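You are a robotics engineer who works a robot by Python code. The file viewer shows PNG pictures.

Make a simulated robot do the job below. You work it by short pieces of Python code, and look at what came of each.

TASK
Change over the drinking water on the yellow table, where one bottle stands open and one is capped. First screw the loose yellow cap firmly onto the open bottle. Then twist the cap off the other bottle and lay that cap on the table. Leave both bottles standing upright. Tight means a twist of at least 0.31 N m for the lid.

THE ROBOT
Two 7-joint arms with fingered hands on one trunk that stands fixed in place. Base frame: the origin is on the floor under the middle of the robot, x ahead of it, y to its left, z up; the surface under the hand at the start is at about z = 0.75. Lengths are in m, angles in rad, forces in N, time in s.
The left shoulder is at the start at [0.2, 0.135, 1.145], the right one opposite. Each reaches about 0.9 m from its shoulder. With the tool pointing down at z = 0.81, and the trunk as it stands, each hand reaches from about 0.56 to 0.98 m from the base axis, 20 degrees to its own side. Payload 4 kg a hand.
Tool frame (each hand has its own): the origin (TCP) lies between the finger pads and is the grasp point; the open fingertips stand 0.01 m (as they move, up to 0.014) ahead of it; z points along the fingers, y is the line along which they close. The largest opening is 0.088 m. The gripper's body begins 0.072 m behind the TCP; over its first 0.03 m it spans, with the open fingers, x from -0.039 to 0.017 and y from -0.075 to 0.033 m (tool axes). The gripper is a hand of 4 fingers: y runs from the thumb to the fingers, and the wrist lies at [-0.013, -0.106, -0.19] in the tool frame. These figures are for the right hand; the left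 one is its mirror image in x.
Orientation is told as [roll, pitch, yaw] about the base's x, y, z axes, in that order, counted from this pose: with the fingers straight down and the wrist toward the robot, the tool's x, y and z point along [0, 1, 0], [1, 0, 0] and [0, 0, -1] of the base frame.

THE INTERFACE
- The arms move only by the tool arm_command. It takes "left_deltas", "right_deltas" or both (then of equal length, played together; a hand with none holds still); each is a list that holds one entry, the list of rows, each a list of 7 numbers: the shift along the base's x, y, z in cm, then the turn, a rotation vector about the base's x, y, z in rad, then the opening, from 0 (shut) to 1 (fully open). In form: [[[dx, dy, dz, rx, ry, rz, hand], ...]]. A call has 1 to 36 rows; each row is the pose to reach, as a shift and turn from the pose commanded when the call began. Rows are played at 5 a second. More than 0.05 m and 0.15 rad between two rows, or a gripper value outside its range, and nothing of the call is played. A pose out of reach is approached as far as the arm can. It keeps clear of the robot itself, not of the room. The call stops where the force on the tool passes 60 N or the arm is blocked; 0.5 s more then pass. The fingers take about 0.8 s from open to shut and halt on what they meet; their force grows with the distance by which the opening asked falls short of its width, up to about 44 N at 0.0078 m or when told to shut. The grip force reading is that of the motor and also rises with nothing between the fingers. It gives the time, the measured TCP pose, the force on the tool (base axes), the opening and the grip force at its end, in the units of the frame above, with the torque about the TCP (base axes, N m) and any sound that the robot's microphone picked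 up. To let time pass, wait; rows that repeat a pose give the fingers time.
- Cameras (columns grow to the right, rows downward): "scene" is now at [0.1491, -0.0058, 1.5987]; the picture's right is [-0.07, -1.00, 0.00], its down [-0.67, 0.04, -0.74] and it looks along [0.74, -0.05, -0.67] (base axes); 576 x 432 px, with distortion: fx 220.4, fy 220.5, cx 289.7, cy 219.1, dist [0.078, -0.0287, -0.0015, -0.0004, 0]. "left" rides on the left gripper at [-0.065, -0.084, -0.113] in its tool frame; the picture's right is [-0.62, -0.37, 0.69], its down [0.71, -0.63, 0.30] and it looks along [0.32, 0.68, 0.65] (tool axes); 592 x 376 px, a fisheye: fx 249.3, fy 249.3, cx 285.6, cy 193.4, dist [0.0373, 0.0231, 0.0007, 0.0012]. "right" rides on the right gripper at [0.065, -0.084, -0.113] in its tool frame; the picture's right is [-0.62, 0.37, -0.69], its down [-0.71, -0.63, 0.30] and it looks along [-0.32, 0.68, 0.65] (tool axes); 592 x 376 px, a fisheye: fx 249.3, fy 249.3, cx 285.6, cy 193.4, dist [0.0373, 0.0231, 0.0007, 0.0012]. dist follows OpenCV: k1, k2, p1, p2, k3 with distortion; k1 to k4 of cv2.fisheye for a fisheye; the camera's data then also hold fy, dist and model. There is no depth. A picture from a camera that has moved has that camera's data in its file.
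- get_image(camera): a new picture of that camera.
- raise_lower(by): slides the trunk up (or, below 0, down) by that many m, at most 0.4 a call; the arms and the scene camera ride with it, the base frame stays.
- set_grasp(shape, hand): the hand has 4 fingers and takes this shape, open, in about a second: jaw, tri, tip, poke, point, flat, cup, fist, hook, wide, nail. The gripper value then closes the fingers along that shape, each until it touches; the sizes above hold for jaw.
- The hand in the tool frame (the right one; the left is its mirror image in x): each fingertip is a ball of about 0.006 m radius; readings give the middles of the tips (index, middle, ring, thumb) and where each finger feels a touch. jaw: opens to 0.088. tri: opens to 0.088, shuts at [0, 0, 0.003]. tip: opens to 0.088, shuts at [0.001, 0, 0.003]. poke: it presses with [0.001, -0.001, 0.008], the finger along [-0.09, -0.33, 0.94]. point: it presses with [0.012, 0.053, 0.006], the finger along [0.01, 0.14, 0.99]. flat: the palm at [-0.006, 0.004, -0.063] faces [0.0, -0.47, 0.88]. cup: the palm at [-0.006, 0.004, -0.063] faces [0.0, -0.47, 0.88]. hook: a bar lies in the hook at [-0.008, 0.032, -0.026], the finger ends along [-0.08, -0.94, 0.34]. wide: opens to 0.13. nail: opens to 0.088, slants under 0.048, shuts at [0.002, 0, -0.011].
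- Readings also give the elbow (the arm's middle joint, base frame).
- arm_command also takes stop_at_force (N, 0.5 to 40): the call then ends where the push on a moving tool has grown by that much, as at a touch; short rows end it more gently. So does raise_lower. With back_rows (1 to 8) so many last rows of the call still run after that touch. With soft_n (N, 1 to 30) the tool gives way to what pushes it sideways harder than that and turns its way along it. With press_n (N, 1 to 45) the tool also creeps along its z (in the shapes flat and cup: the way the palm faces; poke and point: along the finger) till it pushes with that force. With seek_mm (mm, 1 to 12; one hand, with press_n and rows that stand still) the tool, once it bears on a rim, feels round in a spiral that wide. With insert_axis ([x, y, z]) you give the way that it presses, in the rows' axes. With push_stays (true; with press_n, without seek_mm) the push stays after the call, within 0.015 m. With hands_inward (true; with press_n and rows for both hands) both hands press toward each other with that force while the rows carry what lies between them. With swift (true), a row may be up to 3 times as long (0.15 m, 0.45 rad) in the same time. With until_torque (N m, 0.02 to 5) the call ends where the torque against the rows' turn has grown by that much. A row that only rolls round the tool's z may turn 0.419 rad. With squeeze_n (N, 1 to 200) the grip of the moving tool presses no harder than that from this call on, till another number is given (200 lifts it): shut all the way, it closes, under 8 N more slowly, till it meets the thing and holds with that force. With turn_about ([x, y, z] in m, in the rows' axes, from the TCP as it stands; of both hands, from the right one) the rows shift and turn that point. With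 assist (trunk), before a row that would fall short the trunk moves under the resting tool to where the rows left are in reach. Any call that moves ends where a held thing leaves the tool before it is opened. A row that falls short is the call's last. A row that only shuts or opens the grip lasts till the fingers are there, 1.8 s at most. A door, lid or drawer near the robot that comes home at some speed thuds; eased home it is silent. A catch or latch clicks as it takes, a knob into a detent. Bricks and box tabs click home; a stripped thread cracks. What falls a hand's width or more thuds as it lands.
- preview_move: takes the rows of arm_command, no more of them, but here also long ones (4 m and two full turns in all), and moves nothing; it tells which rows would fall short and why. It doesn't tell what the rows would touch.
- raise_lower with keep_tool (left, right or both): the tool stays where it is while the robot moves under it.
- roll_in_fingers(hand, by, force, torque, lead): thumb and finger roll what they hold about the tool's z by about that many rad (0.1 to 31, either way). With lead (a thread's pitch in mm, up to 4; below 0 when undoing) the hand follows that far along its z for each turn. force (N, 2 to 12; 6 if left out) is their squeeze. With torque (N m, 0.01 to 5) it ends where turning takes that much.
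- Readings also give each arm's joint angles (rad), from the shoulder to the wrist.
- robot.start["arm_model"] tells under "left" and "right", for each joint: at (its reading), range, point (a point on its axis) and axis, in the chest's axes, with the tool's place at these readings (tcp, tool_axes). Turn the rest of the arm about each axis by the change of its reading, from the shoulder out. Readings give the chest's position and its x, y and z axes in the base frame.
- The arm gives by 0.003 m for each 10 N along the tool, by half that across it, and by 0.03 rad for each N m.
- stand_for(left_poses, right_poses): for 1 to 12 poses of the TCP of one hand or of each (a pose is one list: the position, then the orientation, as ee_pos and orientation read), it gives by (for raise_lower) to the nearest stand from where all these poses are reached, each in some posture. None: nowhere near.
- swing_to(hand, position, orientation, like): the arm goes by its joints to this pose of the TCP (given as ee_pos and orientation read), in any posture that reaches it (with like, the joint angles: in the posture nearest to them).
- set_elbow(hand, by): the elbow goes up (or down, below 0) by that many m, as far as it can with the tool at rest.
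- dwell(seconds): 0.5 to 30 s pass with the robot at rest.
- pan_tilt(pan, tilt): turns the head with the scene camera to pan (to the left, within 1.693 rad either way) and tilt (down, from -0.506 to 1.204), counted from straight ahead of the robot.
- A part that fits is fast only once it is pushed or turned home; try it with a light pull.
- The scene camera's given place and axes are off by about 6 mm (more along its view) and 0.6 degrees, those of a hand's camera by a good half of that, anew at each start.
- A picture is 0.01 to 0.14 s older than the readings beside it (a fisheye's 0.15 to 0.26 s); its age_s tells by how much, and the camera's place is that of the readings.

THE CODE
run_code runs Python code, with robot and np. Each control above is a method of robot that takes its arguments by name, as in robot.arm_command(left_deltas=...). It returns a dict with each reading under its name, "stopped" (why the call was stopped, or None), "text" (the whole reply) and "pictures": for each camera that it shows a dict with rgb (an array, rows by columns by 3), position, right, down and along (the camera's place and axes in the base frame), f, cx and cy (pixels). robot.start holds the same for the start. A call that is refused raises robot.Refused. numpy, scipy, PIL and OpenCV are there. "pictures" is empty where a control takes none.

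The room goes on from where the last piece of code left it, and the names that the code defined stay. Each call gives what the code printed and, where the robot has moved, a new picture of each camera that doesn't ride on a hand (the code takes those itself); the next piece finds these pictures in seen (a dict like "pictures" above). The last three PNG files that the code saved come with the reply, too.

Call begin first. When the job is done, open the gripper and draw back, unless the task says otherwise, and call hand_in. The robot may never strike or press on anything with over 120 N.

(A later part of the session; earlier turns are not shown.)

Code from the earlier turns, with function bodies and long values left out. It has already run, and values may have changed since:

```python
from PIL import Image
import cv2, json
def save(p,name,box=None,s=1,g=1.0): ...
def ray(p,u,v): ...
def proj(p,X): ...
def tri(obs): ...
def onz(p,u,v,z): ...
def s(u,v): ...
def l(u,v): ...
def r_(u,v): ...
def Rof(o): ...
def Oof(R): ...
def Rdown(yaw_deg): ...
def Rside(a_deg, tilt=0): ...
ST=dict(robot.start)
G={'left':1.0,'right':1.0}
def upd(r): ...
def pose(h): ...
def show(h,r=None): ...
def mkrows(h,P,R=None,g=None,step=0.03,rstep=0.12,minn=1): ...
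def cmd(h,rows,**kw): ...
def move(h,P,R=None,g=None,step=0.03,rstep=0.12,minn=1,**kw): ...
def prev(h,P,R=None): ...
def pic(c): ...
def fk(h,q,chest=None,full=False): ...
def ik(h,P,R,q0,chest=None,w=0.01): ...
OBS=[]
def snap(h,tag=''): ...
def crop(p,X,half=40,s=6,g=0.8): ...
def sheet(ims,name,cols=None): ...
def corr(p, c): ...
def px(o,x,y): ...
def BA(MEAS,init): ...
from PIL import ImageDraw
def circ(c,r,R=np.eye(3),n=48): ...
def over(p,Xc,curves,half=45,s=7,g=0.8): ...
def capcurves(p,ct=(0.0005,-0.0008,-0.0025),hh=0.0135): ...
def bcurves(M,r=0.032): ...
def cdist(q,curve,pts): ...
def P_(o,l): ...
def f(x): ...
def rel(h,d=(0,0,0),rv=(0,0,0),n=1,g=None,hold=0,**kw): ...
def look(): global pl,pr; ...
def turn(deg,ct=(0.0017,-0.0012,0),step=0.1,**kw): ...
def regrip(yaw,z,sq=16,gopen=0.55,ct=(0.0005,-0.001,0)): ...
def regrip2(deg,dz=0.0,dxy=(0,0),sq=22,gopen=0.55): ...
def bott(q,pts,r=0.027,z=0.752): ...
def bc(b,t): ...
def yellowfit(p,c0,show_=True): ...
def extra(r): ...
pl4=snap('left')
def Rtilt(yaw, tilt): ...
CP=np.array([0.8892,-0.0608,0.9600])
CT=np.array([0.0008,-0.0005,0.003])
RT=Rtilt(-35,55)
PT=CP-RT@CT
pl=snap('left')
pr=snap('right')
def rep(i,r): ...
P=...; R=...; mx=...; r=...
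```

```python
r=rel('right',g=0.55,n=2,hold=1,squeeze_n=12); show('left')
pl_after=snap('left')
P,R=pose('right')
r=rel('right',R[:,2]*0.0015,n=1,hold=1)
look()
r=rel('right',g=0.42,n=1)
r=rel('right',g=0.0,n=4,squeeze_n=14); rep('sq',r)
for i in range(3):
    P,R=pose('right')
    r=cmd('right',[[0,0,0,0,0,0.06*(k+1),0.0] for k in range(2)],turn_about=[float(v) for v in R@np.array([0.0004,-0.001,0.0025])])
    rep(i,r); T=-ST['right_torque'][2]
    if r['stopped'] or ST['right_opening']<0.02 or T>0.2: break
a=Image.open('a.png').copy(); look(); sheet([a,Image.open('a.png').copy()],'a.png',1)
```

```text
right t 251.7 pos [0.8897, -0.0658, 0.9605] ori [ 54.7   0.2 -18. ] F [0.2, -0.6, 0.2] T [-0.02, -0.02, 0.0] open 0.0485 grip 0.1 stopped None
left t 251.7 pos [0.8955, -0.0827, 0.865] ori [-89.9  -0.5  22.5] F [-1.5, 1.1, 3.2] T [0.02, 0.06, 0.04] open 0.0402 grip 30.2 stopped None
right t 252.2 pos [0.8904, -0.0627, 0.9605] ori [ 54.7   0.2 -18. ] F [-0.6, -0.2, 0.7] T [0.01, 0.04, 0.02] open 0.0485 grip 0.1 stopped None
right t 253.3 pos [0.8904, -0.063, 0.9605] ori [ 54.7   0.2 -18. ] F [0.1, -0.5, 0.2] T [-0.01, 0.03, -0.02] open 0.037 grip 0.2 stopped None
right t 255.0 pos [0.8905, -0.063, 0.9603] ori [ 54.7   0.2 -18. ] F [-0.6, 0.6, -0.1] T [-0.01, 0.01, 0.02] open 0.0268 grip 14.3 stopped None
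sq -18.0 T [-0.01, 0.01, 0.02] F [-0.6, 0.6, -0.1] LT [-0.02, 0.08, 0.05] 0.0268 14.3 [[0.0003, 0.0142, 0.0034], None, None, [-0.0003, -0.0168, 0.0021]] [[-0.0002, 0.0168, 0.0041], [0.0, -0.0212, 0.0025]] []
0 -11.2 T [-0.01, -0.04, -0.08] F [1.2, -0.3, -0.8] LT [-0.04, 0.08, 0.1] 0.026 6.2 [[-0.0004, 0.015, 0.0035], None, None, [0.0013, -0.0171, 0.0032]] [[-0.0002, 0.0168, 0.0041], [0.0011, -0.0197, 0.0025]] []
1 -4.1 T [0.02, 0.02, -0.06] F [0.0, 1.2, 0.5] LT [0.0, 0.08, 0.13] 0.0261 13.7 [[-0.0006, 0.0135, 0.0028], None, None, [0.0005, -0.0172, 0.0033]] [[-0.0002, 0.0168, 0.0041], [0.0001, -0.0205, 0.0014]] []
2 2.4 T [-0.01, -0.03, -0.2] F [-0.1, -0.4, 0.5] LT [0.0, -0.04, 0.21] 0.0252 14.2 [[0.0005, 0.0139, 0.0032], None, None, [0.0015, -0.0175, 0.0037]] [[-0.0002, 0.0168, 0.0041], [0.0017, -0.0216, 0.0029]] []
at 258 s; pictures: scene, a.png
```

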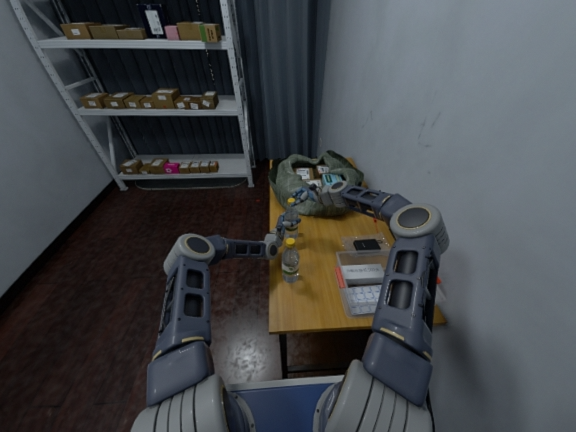

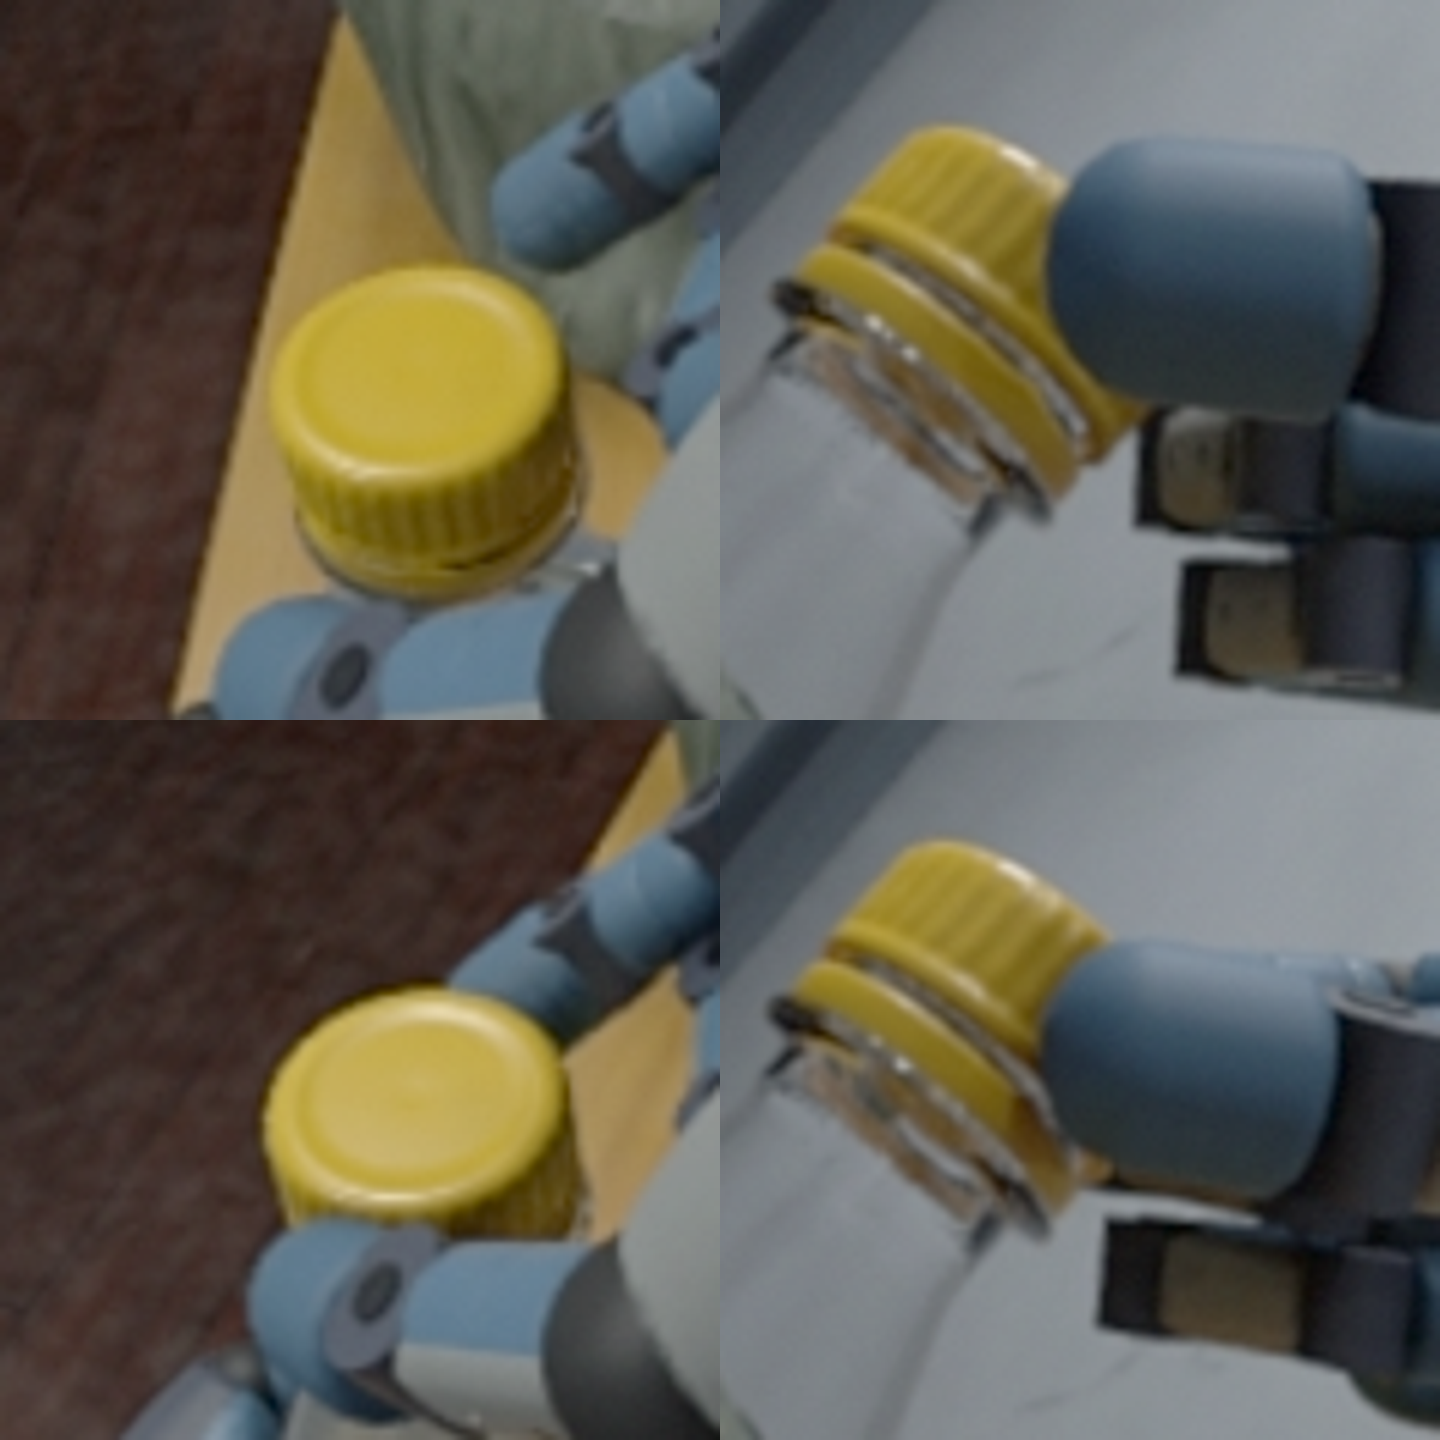

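```python
LS=[p for p in OBS if p['hand']=='left']
i0=[i for i,p in enumerate(LS) if p is pl4][0]
LS=LS[i0:]; print(len(LS))
from scipy.ndimage import map_coordinates, gaussian_filter
def align(p,ref):
    a=cv2.cvtColor(ref['rgb'],cv2.COLOR_RGB2LAB)[...,2].astype(np.float32); b=cv2.cvtColor(p['rgb'],cv2.COLOR_RGB2LAB)[...,2].astype(np.float32)
    t=a[55:100,345:385]; res=cv2.matchTemplate(cv2.resize(b[35:125,325:410],None,fx=4,fy=4),cv2.resize(t,None,fx=4,fy=4),cv2.TM_CCOEFF_NORMED)
    _,m,_,loc=cv2.minMaxLoc(res); return loc[0]/4-20,loc[1]/4-20,m
ims=[]
for p in LS:
    dx,dy,m=align(p,pl4); print(round(dx,2),round(dy,2),round(m,2))
    Mx=cv2.getRotationMatrix2D((388+dx,92+dy),42,8); Mx[:,2]+=np.array([320-388-dx,130-92-dy])
    w=cv2.warpAffine(p['rgb'],Mx,(640,260),flags=cv2.INTER_CUBIC).astype(float)
    w=np.clip(w/np.percentile(w[60:110,200:330,0],80)*190,0,255).astype(np.uint8)
    im=Image.fromarray(w); d=ImageDraw.Draw(im)
    for x_ in(240,320,400): d.line([(x_,0),(x_,25)],fill='red')
    ims.append(im)
sheet(ims,'a.png',2)
```

```text
13
0.0 0.0 1.0
-0.25 0.0 1.0
-0.5 0.25 0.97
-3.0 -2.75 1.0
5.5 4.5 0.98
-0.75 -1.5 1.0
0.25 -1.5 1.0
0.25 -1.75 1.0
-8.75 6.5 0.75
-3.0 -4.5 1.0
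0.25 -2.25 0.99
0.25 -2.25 0.99
-0.25 -3.0 1.0
at 258 s; pictures: a.png
```

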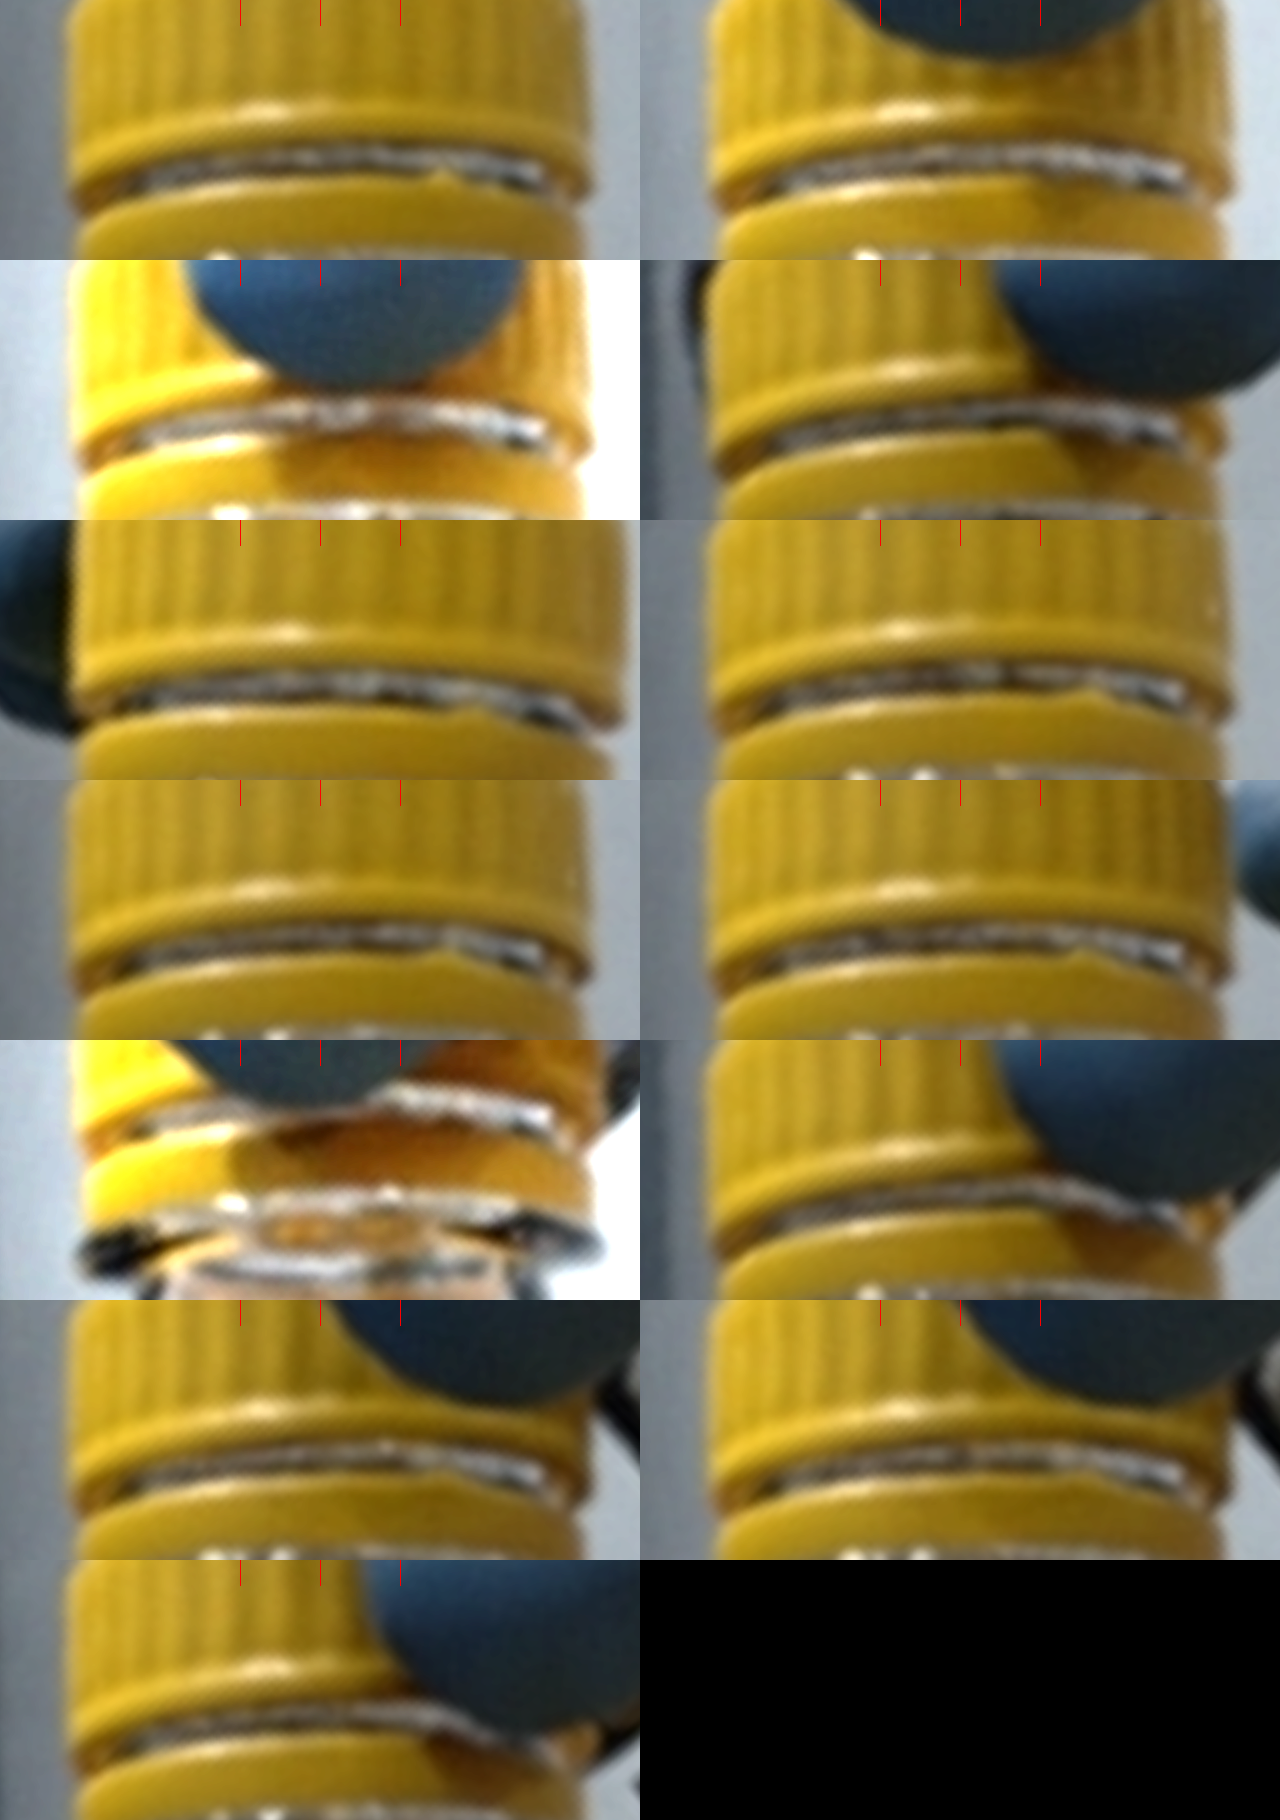

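```python
r=rel('right',g=0.58,n=2,hold=1)
CT=np.array([0.0005,0.0,-0.0005])
P,R=pose('right'); CPn=P+R@np.array([0.0004,-0.001,0.002]); print(CPn)
CP=np.array([0.8895,-0.0610,0.9598])
RT=Rtilt(-35,68); PT=CP-RT@CT
move('right',PT-RT[:,2]*0.004,RT,rstep=0.08); print(ST['right_joint angles'],ST['right_elbow'])
P,R=pose('right')
r=rel('right',PT-P,n=3,stop_at_force=3); print(r.get('right_touch'))
r=rel('right',g=0.42,n=1)
r=rel('right',g=0.0,n=4,squeeze_n=8); rep('sq',r)
P,R=pose('right'); print([None if t is None else (P+R@np.array(t)).round(4) for t in r.get('right_touch')])
look()
```

```text
right t 259.2 pos [0.8914, -0.0632, 0.9599] ori [54.7  0.   2.6] F [-0.3, -0.3, -0.3] T [0.02, 0.01, -0.01] open 0.0504 grip 0.0 stopped None
[ 0.89031721 -0.06138403  0.95906944]
right t 261.4 pos [0.8865, -0.0629, 0.9612] ori [ 68.4   0.  -34.8] F [-0.1, 0.3, -0.6] T [-0.02, 0.03, 0.0] open 0.0504 grip 0.1 stopped None
[0.799, 1.438, 1.279, 1.731, 0.168, -0.586, -0.124] [0.4715, -0.3698, 1.1135]
right t 262.5 pos [0.8886, -0.0607, 0.9582] ori [ 68.4   0.1 -34.7] F [0.7, -0.2, -0.4] T [-0.01, 0.01, -0.01] open 0.0504 grip 0.1 stopped None
None
right t 263.8 pos [0.8886, -0.0607, 0.958] ori [ 68.4   0.1 -34.7] F [-0.5, 1.3, 0.2] T [0.02, 0.0, 0.02] open 0.0374 grip 0.0 stopped None
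right t 265.6 pos [0.8888, -0.0606, 0.958] ori [ 68.4   0.  -34.7] F [0.7, 0.1, 0.2] T [0.01, 0.0, 0.03] open 0.0274 grip 8.0 stopped None
sq -34.7 T [0.01, 0.0, 0.03] F [0.7, 0.1, 0.2] LT [-0.03, -0.07, -0.02] 0.0274 8.0 [[0.0004, 0.0137, 0.0017], None, None, [-0.0002, -0.0165, 0.0016]] [[-0.0007, 0.0175, 0.0028], [0.0003, -0.0213, 0.0024]] []
[array([ 0.901 , -0.067 ,  0.9577]), None, None, array([ 0.876 , -0.05  ,  0.9572])]
at 266 s; pictures: scene, a.png
```

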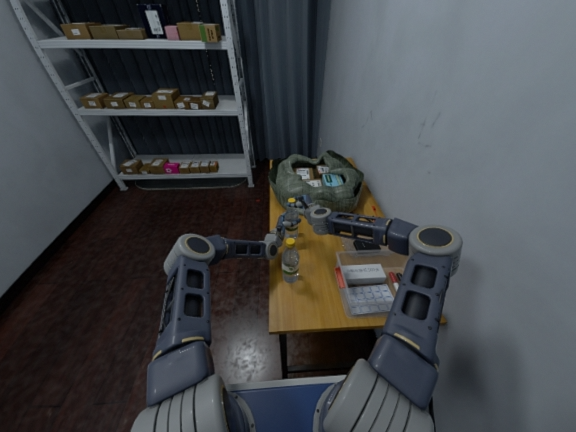

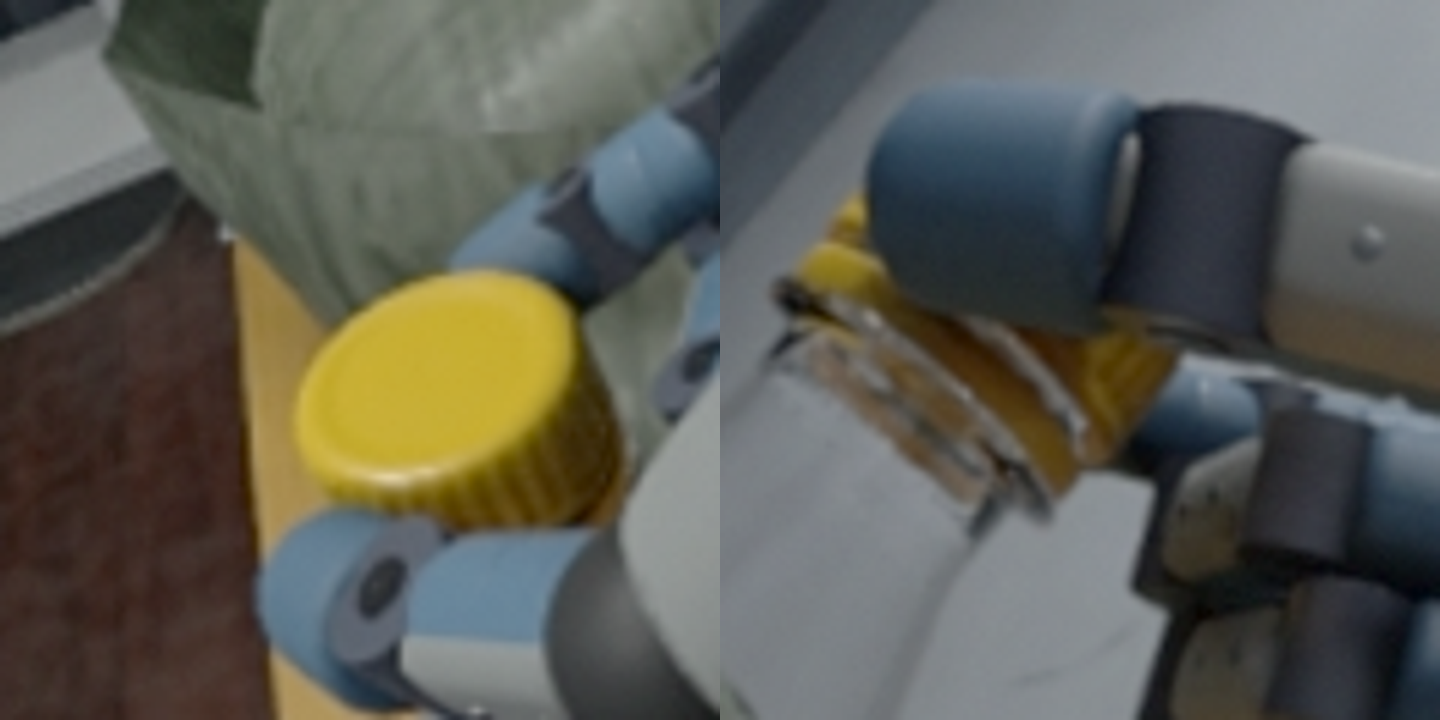

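```python
r=rel('right',g=0.42,n=1)
r=rel('right',(0,0,0.0025),n=1,hold=1)
r=rel('right',g=0.0,n=3,squeeze_n=12); rep('sq',r)
P,R=pose('right')
rows=[[0,0,0,0,0,0,0.0]]+[[0,0,0,0,0,0.11*(k+1),0.0] for k in range(4)]
r=cmd('right',rows,turn_about=[float(v) for v in R@np.array([0.0,-0.0005,0.0])],squeeze_n=42,until_torque=0.7); rep('tw',r); show('right'); show('left')
r=rel('right',g=0.0,n=1,squeeze_n=12); rep('sq',r)
look()
```

```text
right t 266.8 pos [0.8886, -0.0608, 0.9581] ori [ 68.4   0.1 -34.7] F [0.2, 1.0, -0.4] T [-0.03, -0.02, 0.01] open 0.0363 grip 0.2 stopped None
right t 267.3 pos [0.8907, -0.061, 0.9613] ori [ 68.4   0.1 -34.7] F [-0.4, 0.0, 0.3] T [-0.01, -0.01, 0.01] open 0.0368 grip 0.1 stopped None
right t 269.0 pos [0.8909, -0.0607, 0.9612] ori [ 68.4   0.  -34.7] F [0.8, 1.3, -0.5] T [0.01, 0.0, 0.0] open 0.0248 grip 12.4 stopped None
sq -34.7 T [0.01, 0.0, 0.0] F [0.8, 1.3, -0.5] LT [0.03, -0.01, 0.04] 0.0248 12.4 [[-0.0004, 0.0139, 0.0034], None, None, [-0.0005, -0.0172, 0.0008]] [[-0.0004, 0.0174, 0.0036], [0.0006, -0.0211, 0.0022]] []
tw -9.7 T [-0.03, -0.12, -0.26] F [-1.8, 4.4, 0.3] LT [0.16, 0.09, 0.21] 0.0237 42.4 [[-0.0004, 0.017, -0.0005], [-0.0057, 0.0078, -0.0252], None, [0.0035, -0.0098, -0.0039]] [[0.0, 0.0185, 0.0011], [0.0034, -0.0098, 0.0002]] []
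right t 270.9 pos [0.889, -0.0588, 0.9593] ori [68.1 -0.3 -9.7] F [-1.8, 4.4, 0.3] T [-0.03, -0.12, -0.26] open 0.0237 grip 42.4 stopped None
left t 270.9 pos [0.8961, -0.0855, 0.8649] ori [-89.8  -0.6  23. ] F [3.7, -6.3, 4.7] T [0.16, 0.09, 0.21] open 0.0399 grip 29.5 stopped None
right t 271.6 pos [0.8903, -0.0577, 0.9607] ori [68.1 -0.2 -9.6] F [1.6, 3.6, 0.9] T [0.04, 0.02, -0.06] open 0.0185 grip 14.7 stopped None
sq -9.6 T [0.04, 0.02, -0.06] F [1.6, 3.6, 0.9] LT [0.15, -0.12, 0.18] 0.0185 14.7 [[0.0011, 0.0126, -0.002], [-0.0052, 0.006, -0.0253], None, [0.0, -0.0142, -0.0038]] [[0.0014, 0.0129, 0.0022], [0.0009, -0.0147, 0.0022]] []
at 272 s; pictures: scene, a.png
```

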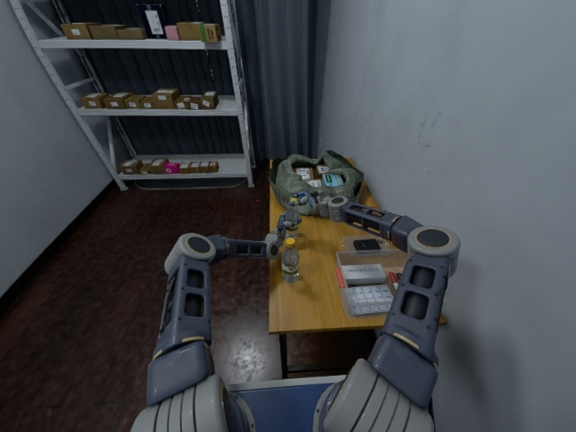

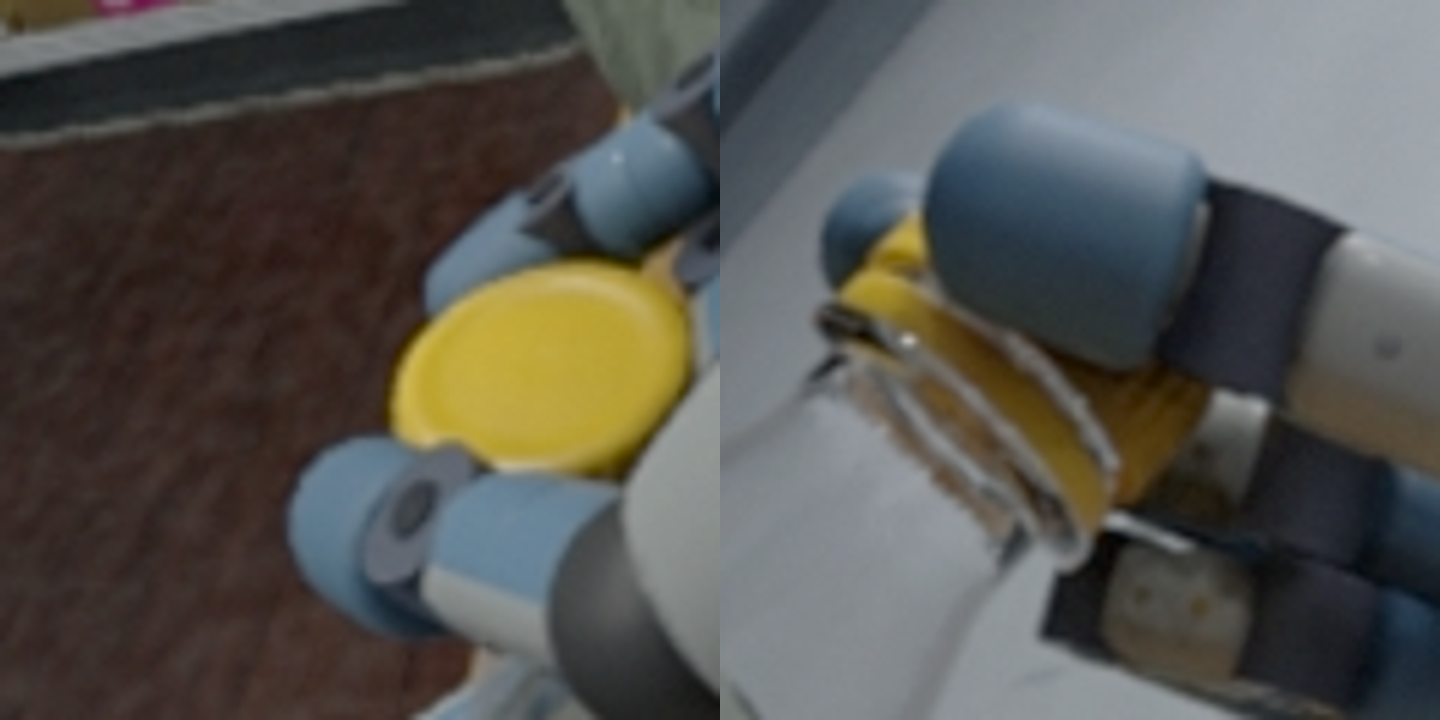

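```python
r=rel('right',g=0.6,n=2,hold=1); print(r.get('right_touch'))
P,R=pose('right')
r=rel('right',-R[:,2]*0.035,n=4); show('left')
pn=snap('left')
def strip(p):
    dx,dy,m=align(p,pl4)
    Mx=cv2.getRotationMatrix2D((388+dx,92+dy),42,8); Mx[:,2]+=np.array([320-388-dx,230-92-dy])
    return cv2.warpAffine(p['rgb'].astype(np.float32),Mx,(640,420),flags=cv2.INTER_CUBIC)
sel=[LS[0],LS[5],LS[7],LS[10],LS[12],pn]
W=[strip(p) for p in sel]
import matplotlib; matplotlib.use('Agg'); import matplotlib.pyplot as plt
fig,ax=plt.subplots(1,2,figsize=(16,8))
for k,w in enumerate(W):
    g=w[120:175,:,0].mean(0); g=g/np.maximum(gaussian_filter(g,30),1)-1; ax[0].plot(np.arange(80,580),np.clip(g[80:580],-.1,.1)-0.12*k)
    v=(w[180:380,230:330,0]-w[180:380,230:330,2]).mean(1); ax[1].plot(np.arange(180,380),v/v[:30].mean(),label=str(k))
ax[0].grid(); ax[1].grid(); ax[1].legend(); plt.savefig('a.png',dpi=80)
sheet([Image.fromarray(np.clip(w*1.4,0,255).astype(np.uint8)) for w in(W[0],W[-1])],'b.png',1)
```

```text
right t 273.6 pos [0.8904, -0.0577, 0.9608] ori [68.2  0.  -9.5] F [0.7, -0.9, 0.5] T [0.0, -0.01, 0.0] open 0.0519 grip 0.0 stopped None
None
right t 274.8 pos [0.8858, -0.094, 0.9745] ori [68.2  0.  -9.5] F [-0.3, -0.4, -0.2] T [-0.01, -0.01, 0.0] open 0.0519 grip 0.1 stopped None
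left t 274.8 pos [0.8951, -0.0828, 0.8642] ori [-90.1  -0.7  22.6] F [-0.5, -0.5, 3.1] T [-0.03, -0.02, 0.01] open 0.0397 grip 30.3 stopped None
Traceback (most recent call last):
  File "code65", line 12, in <module>
    import matplotlib; matplotlib.use('Agg'); import matplotlib.pyplot as plt
    ^^^^^^^^^^^^^^^^^
ModuleNotFoundError: No module named 'matplotlib'
at 275 s; pictures: scene
```

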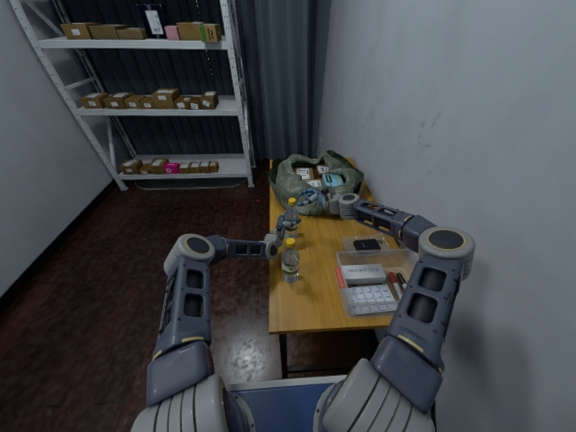

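```python
def plots(W,name='a.png'):
    im=Image.new('RGB',(1500,150*len(W)),'white'); d=ImageDraw.Draw(im); cols=['red','green','blue','orange','purple','black','cyan','gray']
    for x_ in range(0,1000,50): d.line([(x_,0),(x_,im.height)],fill=(220,220,220))
    for k,w in enumerate(W):
        g=w[120:175,:,0].mean(0); g=g/np.maximum(gaussian_filter(g,30),1)-1
        d.line([((x_-80)*2,75+150*k-700*float(np.clip(g[x_],-.1,.1))) for x_ in range(80,580)],fill=cols[k%8],width=2)
        v=(w[180:380,230:330,0]-w[180:380,230:330,2]).mean(1); v=v/v[:30].mean()
        d.line([(1020+2.3*i,700-400*float(v[i])) for i in range(200)],fill=cols[k%8],width=1)
        j=30+np.argmin(v[30:120]); th=(1+v[j])/2; a=j
        while v[a]<th: a-=1
        b=j
        while v[b]<th*0.95 and b<198: b+=1
        print(k,'gap px',(b-a)/8)
    im.save(name)
plots(W)
sheet([Image.fromarray(np.clip(w*1.4,0,255).astype(np.uint8)) for w in(W[0],W[2],W[-1])],'b.png',1)
```

```text
0 gap px 4.625
1 gap px 4.625
2 gap px 4.375
3 gap px 4.5
4 gap px 4.5
5 gap px 4.375
at 275 s; pictures: a.png, b.png
```

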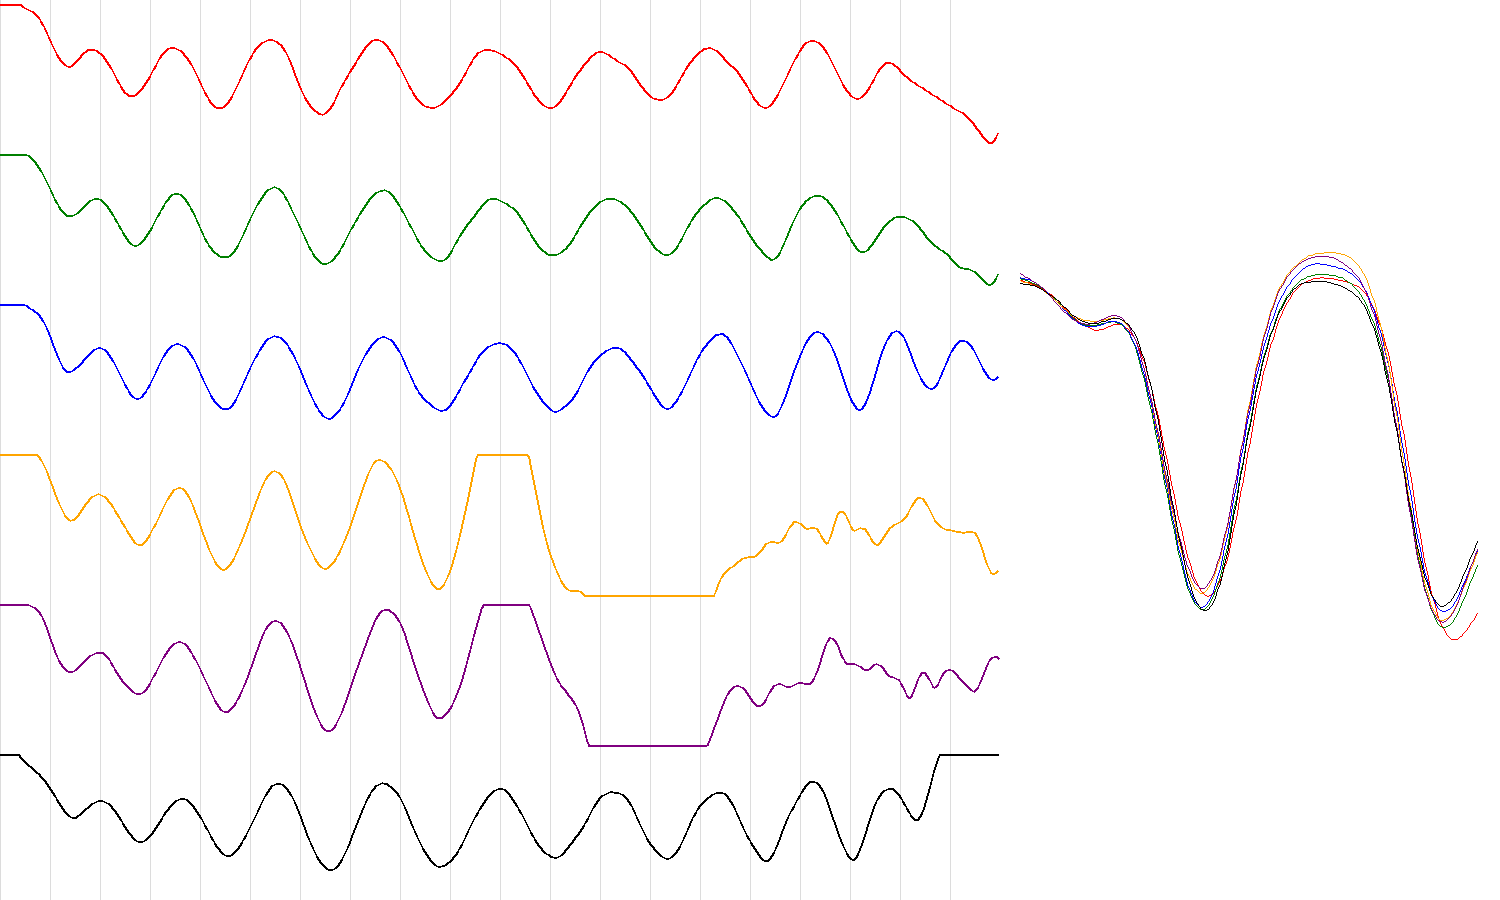

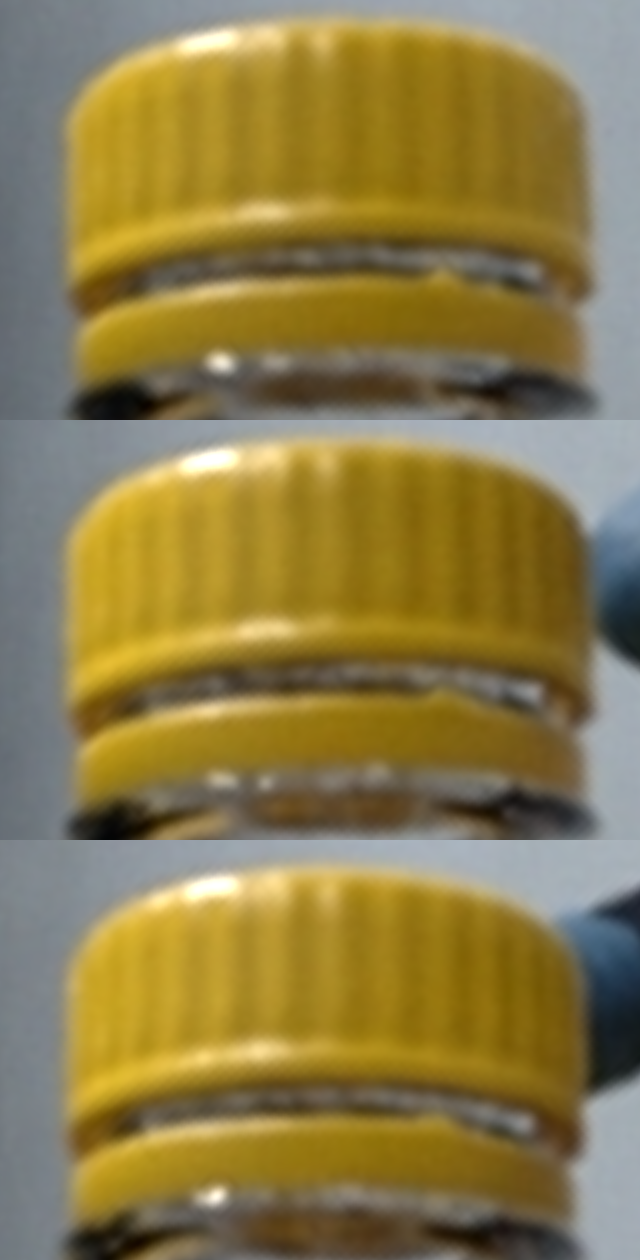

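```python
CT=np.array([0.0,0.0,-0.007])
CP=np.array([0.8895,-0.0610,0.9597])
RT=Rtilt(-38,76); PT=CP-RT@CT
move('right',PT-RT[:,2]*0.035,RT,rstep=0.08); print(ST['right_joint angles'],ST['right_elbow'])
P,R=pose('right')
r=rel('right',PT-P,n=8,stop_at_force=2.5); print(r.get('right_touch'))
r=rel('right',g=0.42,n=1)
r=rel('right',g=0.0,n=4,squeeze_n=10); rep('sq',r)
P,R=pose('right'); print([None if t is None else (P+R@np.array(t)).round(4) for t in r.get('right_touch')])
r=rel('right',g=0.0,n=4,squeeze_n=30); rep('sq',r); print(r.get('right_mean force'),ST['right_fingertips'])
look()
```

```text
right t 276.7 pos [0.8711, -0.0803, 0.9656] ori [ 75.9   0.1 -38.3] F [-0.5, -0.2, -0.5] T [0.02, 0.02, -0.02] open 0.0519 grip 0.0 stopped None
[0.895, 1.613, 1.395, 1.817, 0.028, -0.679, -0.138] [0.4531, -0.3942, 1.0579]
right t 278.6 pos [0.8948, -0.056, 0.9595] ori [ 75.9   0.1 -38.3] F [-0.9, -0.9, 0.2] T [-0.04, -0.02, 0.0] open 0.0519 grip 0.0 stopped None
[None, [-0.0069, 0.0044, -0.0203], None, None]
right t 279.9 pos [0.8949, -0.0562, 0.9592] ori [ 75.9   0.1 -38.3] F [-1.1, -0.3, -1.0] T [-0.03, 0.01, 0.01] open 0.0366 grip 0.1 stopped None
right t 281.9 pos [0.895, -0.0562, 0.9595] ori [ 75.9   0.1 -38.3] F [0.2, 0.0, -0.8] T [0.0, -0.01, 0.01] open 0.0234 grip 3.8 stopped None
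sq -38.3 T [0.0, -0.01, 0.01] F [0.2, 0.0, -0.8] LT [-0.01, -0.09, 0.02] 0.0234 3.8 [[0.0001, 0.0147, -0.0006], None, None, [-0.0008, -0.0137, -0.0009]] [[-0.0005, 0.0172, 0.0029], [0.0, -0.0169, 0.0019]] []
[array([ 0.9062, -0.0657,  0.9597]), None, None, array([ 0.8836, -0.0486,  0.959 ])]
right t 282.8 pos [0.8953, -0.0557, 0.9593] ori [ 75.8   0.  -38.2] F [1.8, 1.7, 0.1] T [0.01, -0.01, 0.05] open 0.0214 grip 13.6 stopped None
sq -38.2 T [0.01, -0.01, 0.05] F [1.8, 1.7, 0.1] LT [0.01, -0.13, 0.02] 0.0214 13.6 [[-0.0004, 0.0149, -0.0019], None, None, [0.0005, -0.0121, -0.0043]] [[-0.0001, 0.0148, 0.0028], [-0.0006, -0.0149, 0.0018]] []
[0.67, 0.63, 0.16] [[-0.0001, 0.0148, 0.0028], [-0.0062, -0.0026, -0.0492], [-0.0211, -0.0027, -0.055], [-0.0006, -0.0149, 0.0018]]
at 283 s; pictures: scene, a.png
```

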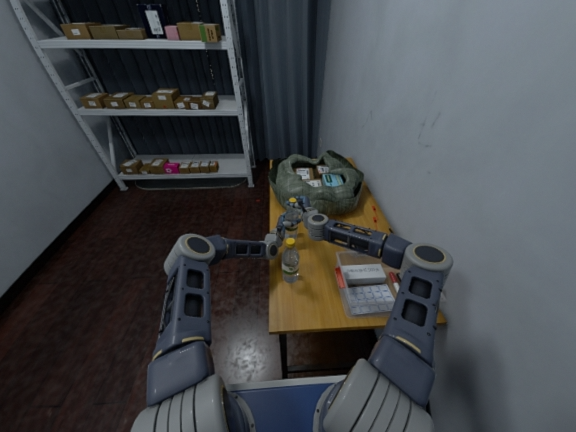

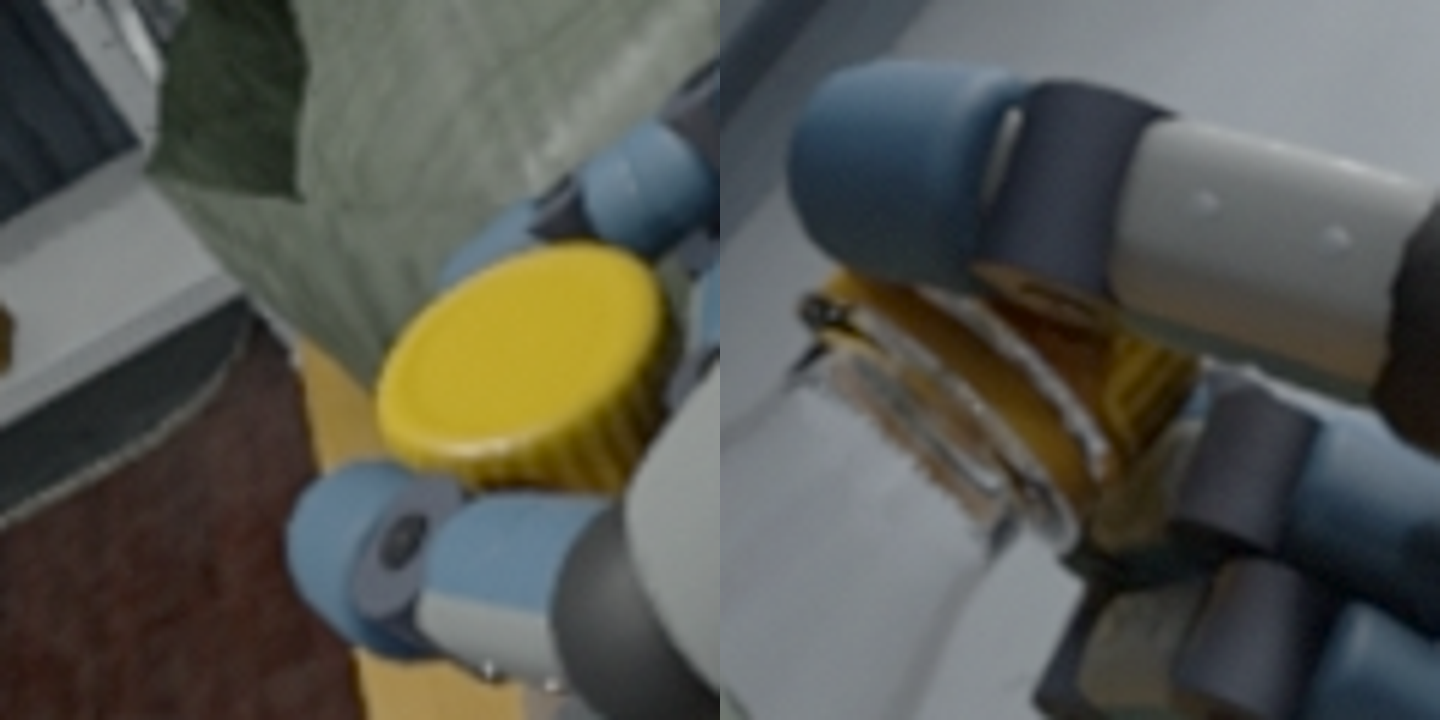

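```python
P,R=pose('right'); fw=R[:,2].copy(); fw[2]=0; fw/=np.linalg.norm(fw)
r=rel('right',fw*0.003,n=2,hold=2); rep('adv',r); print(r.get('right_mean force'))
r=rel('right',g=0.0,n=5,squeeze_n=200); rep('sq',r); print(r.get('right_mean force'),ST['right_fingertips'])
P,R=pose('right'); print([None if t is None else (P+R@np.array(t)).round(4) for t in r.get('right_touch')])
```

```text
right t 283.7 pos [0.8966, -0.0535, 0.9587] ori [ 75.8   0.  -38.2] F [-0.5, 0.2, 0.0] T [0.0, 0.01, 0.03] open 0.0222 grip 13.4 stopped None
adv -38.2 T [0.0, 0.01, 0.03] F [-0.5, 0.2, 0.0] LT [-0.05, -0.06, -0.07] 0.0222 13.4 [[0.0001, 0.0151, -0.0035], None, None, [-0.0006, -0.0137, -0.0034]] [[-0.0005, 0.0143, 0.0015], [0.0013, -0.0152, 0.0017]] []
[-0.92, 0.44, 0.82]
right t 284.8 pos [0.8968, -0.0532, 0.9584] ori [ 75.8   0.  -38.2] F [1.0, -0.3, 0.7] T [0.01, 0.0, 0.05] open 0.0183 grip 30.7 stopped None
sq -38.2 T [0.01, 0.0, 0.05] F [1.0, -0.3, 0.7] LT [-0.03, -0.11, -0.04] 0.0183 30.7 [[0.001, 0.013, -0.0021], [-0.0073, 0.005, -0.0258], None, [0.0005, -0.0138, -0.0055]] [[0.0018, 0.012, 0.0019], [0.0012, -0.0139, 0.0022]] []
[0.13, 0.9, -0.06] [[0.0018, 0.012, 0.0019], [-0.0075, -0.0008, -0.0508], [-0.0211, -0.0027, -0.055], [0.0012, -0.0139, 0.0022]]
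[array([ 0.9059, -0.0626,  0.9599]), array([ 0.8842, -0.0774,  0.9577]), None, array([ 0.8827, -0.0488,  0.9602])]
at 285 s; pictures: scene
```

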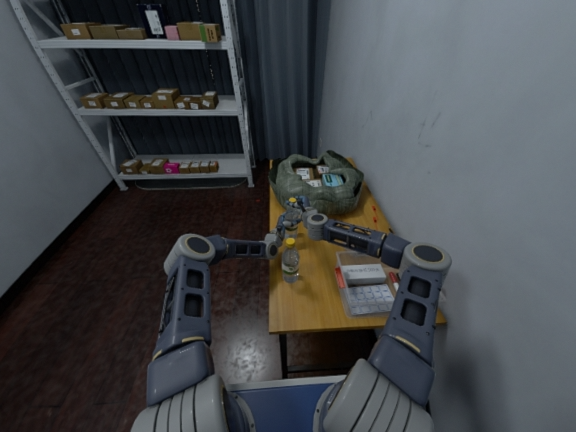

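```python
def twist(a,n,ct,**kw):
    P,R=pose('right')
    r=cmd('right',[[0,0,0,0,0,a*(k+1)/n,G['right']] for k in range(n)],turn_about=[float(v) for v in R@np.array(ct)],**kw); rep('tw',r); return r
ctc=(-0.002,-0.001,-0.0115)
r=twist(0.36,4,ctc,until_torque=0.45)
r=twist(0.3,3,ctc,until_torque=0.9)
show('left')
look()
```

```text
tw -18.5 T [-0.05, -0.12, -0.41] F [-0.4, -1.1, -2.7] LT [0.03, -0.01, 0.4] 0.0182 44.7 [[0.0011, 0.0137, -0.002], [-0.0065, 0.0068, -0.0242], None, [0.0031, -0.013, -0.0076]] [[0.0012, 0.0125, 0.0008], [0.0026, -0.0122, 0.0005]] []
tw -1.5 T [0.0, -0.08, -0.72] F [0.8, -1.7, -3.5] LT [0.03, 0.0, 0.73] 0.0179 44.1 [[0.0007, 0.0139, -0.0024], [-0.0074, 0.0107, -0.0239], None, [0.002, -0.0117, -0.0054]] [[0.0007, 0.0122, 0.0012], [0.004, -0.0115, 0.0009]] []
left t 287.9 pos [0.896, -0.0825, 0.8649] ori [-90.   -0.7  23.9] F [-1.4, 2.5, 5.3] T [0.03, 0.0, 0.73] open 0.0393 grip 30.2 stopped None
at 288 s; pictures: scene, a.png
```

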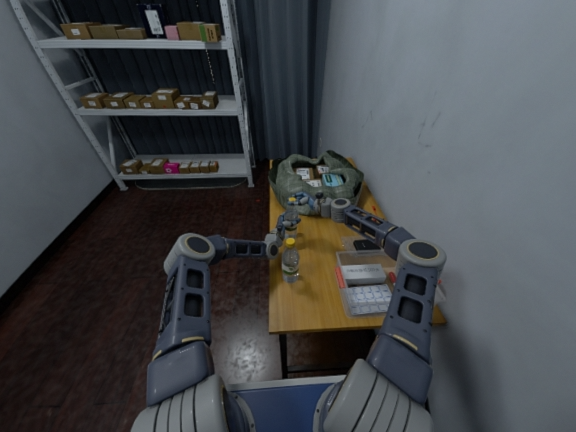

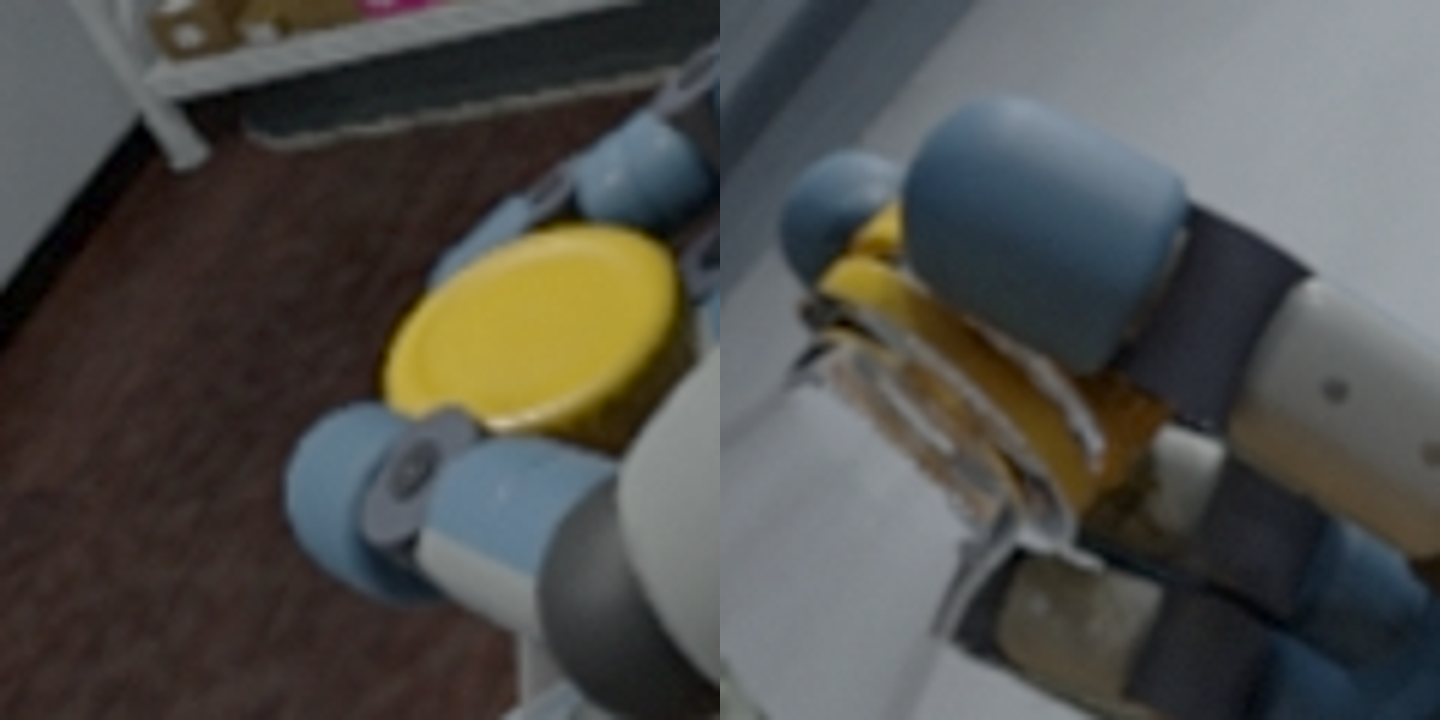

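```python
r=twist(0.26,3,ctc,until_torque=0.6)
show('left'); print(r.get('left_touch'),ST['right_joint angles'])
look()
```

```text
tw 14.4 T [-0.03, -0.07, -0.02] F [0.6, -0.4, -0.9] LT [-0.08, 0.06, 0.03] 0.0183 43.9 [[0.0009, 0.0136, -0.0016], [-0.0069, 0.0095, -0.0257], None, [0.0025, -0.013, -0.0081]] [[0.0007, 0.0122, 0.0012], [0.0021, -0.0117, 0.0016]] []
left t 289.0 pos [0.8955, -0.0813, 0.8644] ori [-90.1  -0.6  22.8] F [-1.0, 1.3, 4.1] T [-0.08, 0.06, 0.03] open 0.039 grip 30.1 stopped None
[[-0.0069, 0.0311, -0.0362], [0.0081, 0.023, -0.0013], [0.0229, 0.0225, -0.0035], [-0.001, -0.027, -0.0191]] [0.607, 1.632, 1.391, 0.888, -0.038, 0.864, -0.227]
at 289 s; pictures: scene, a.png
```

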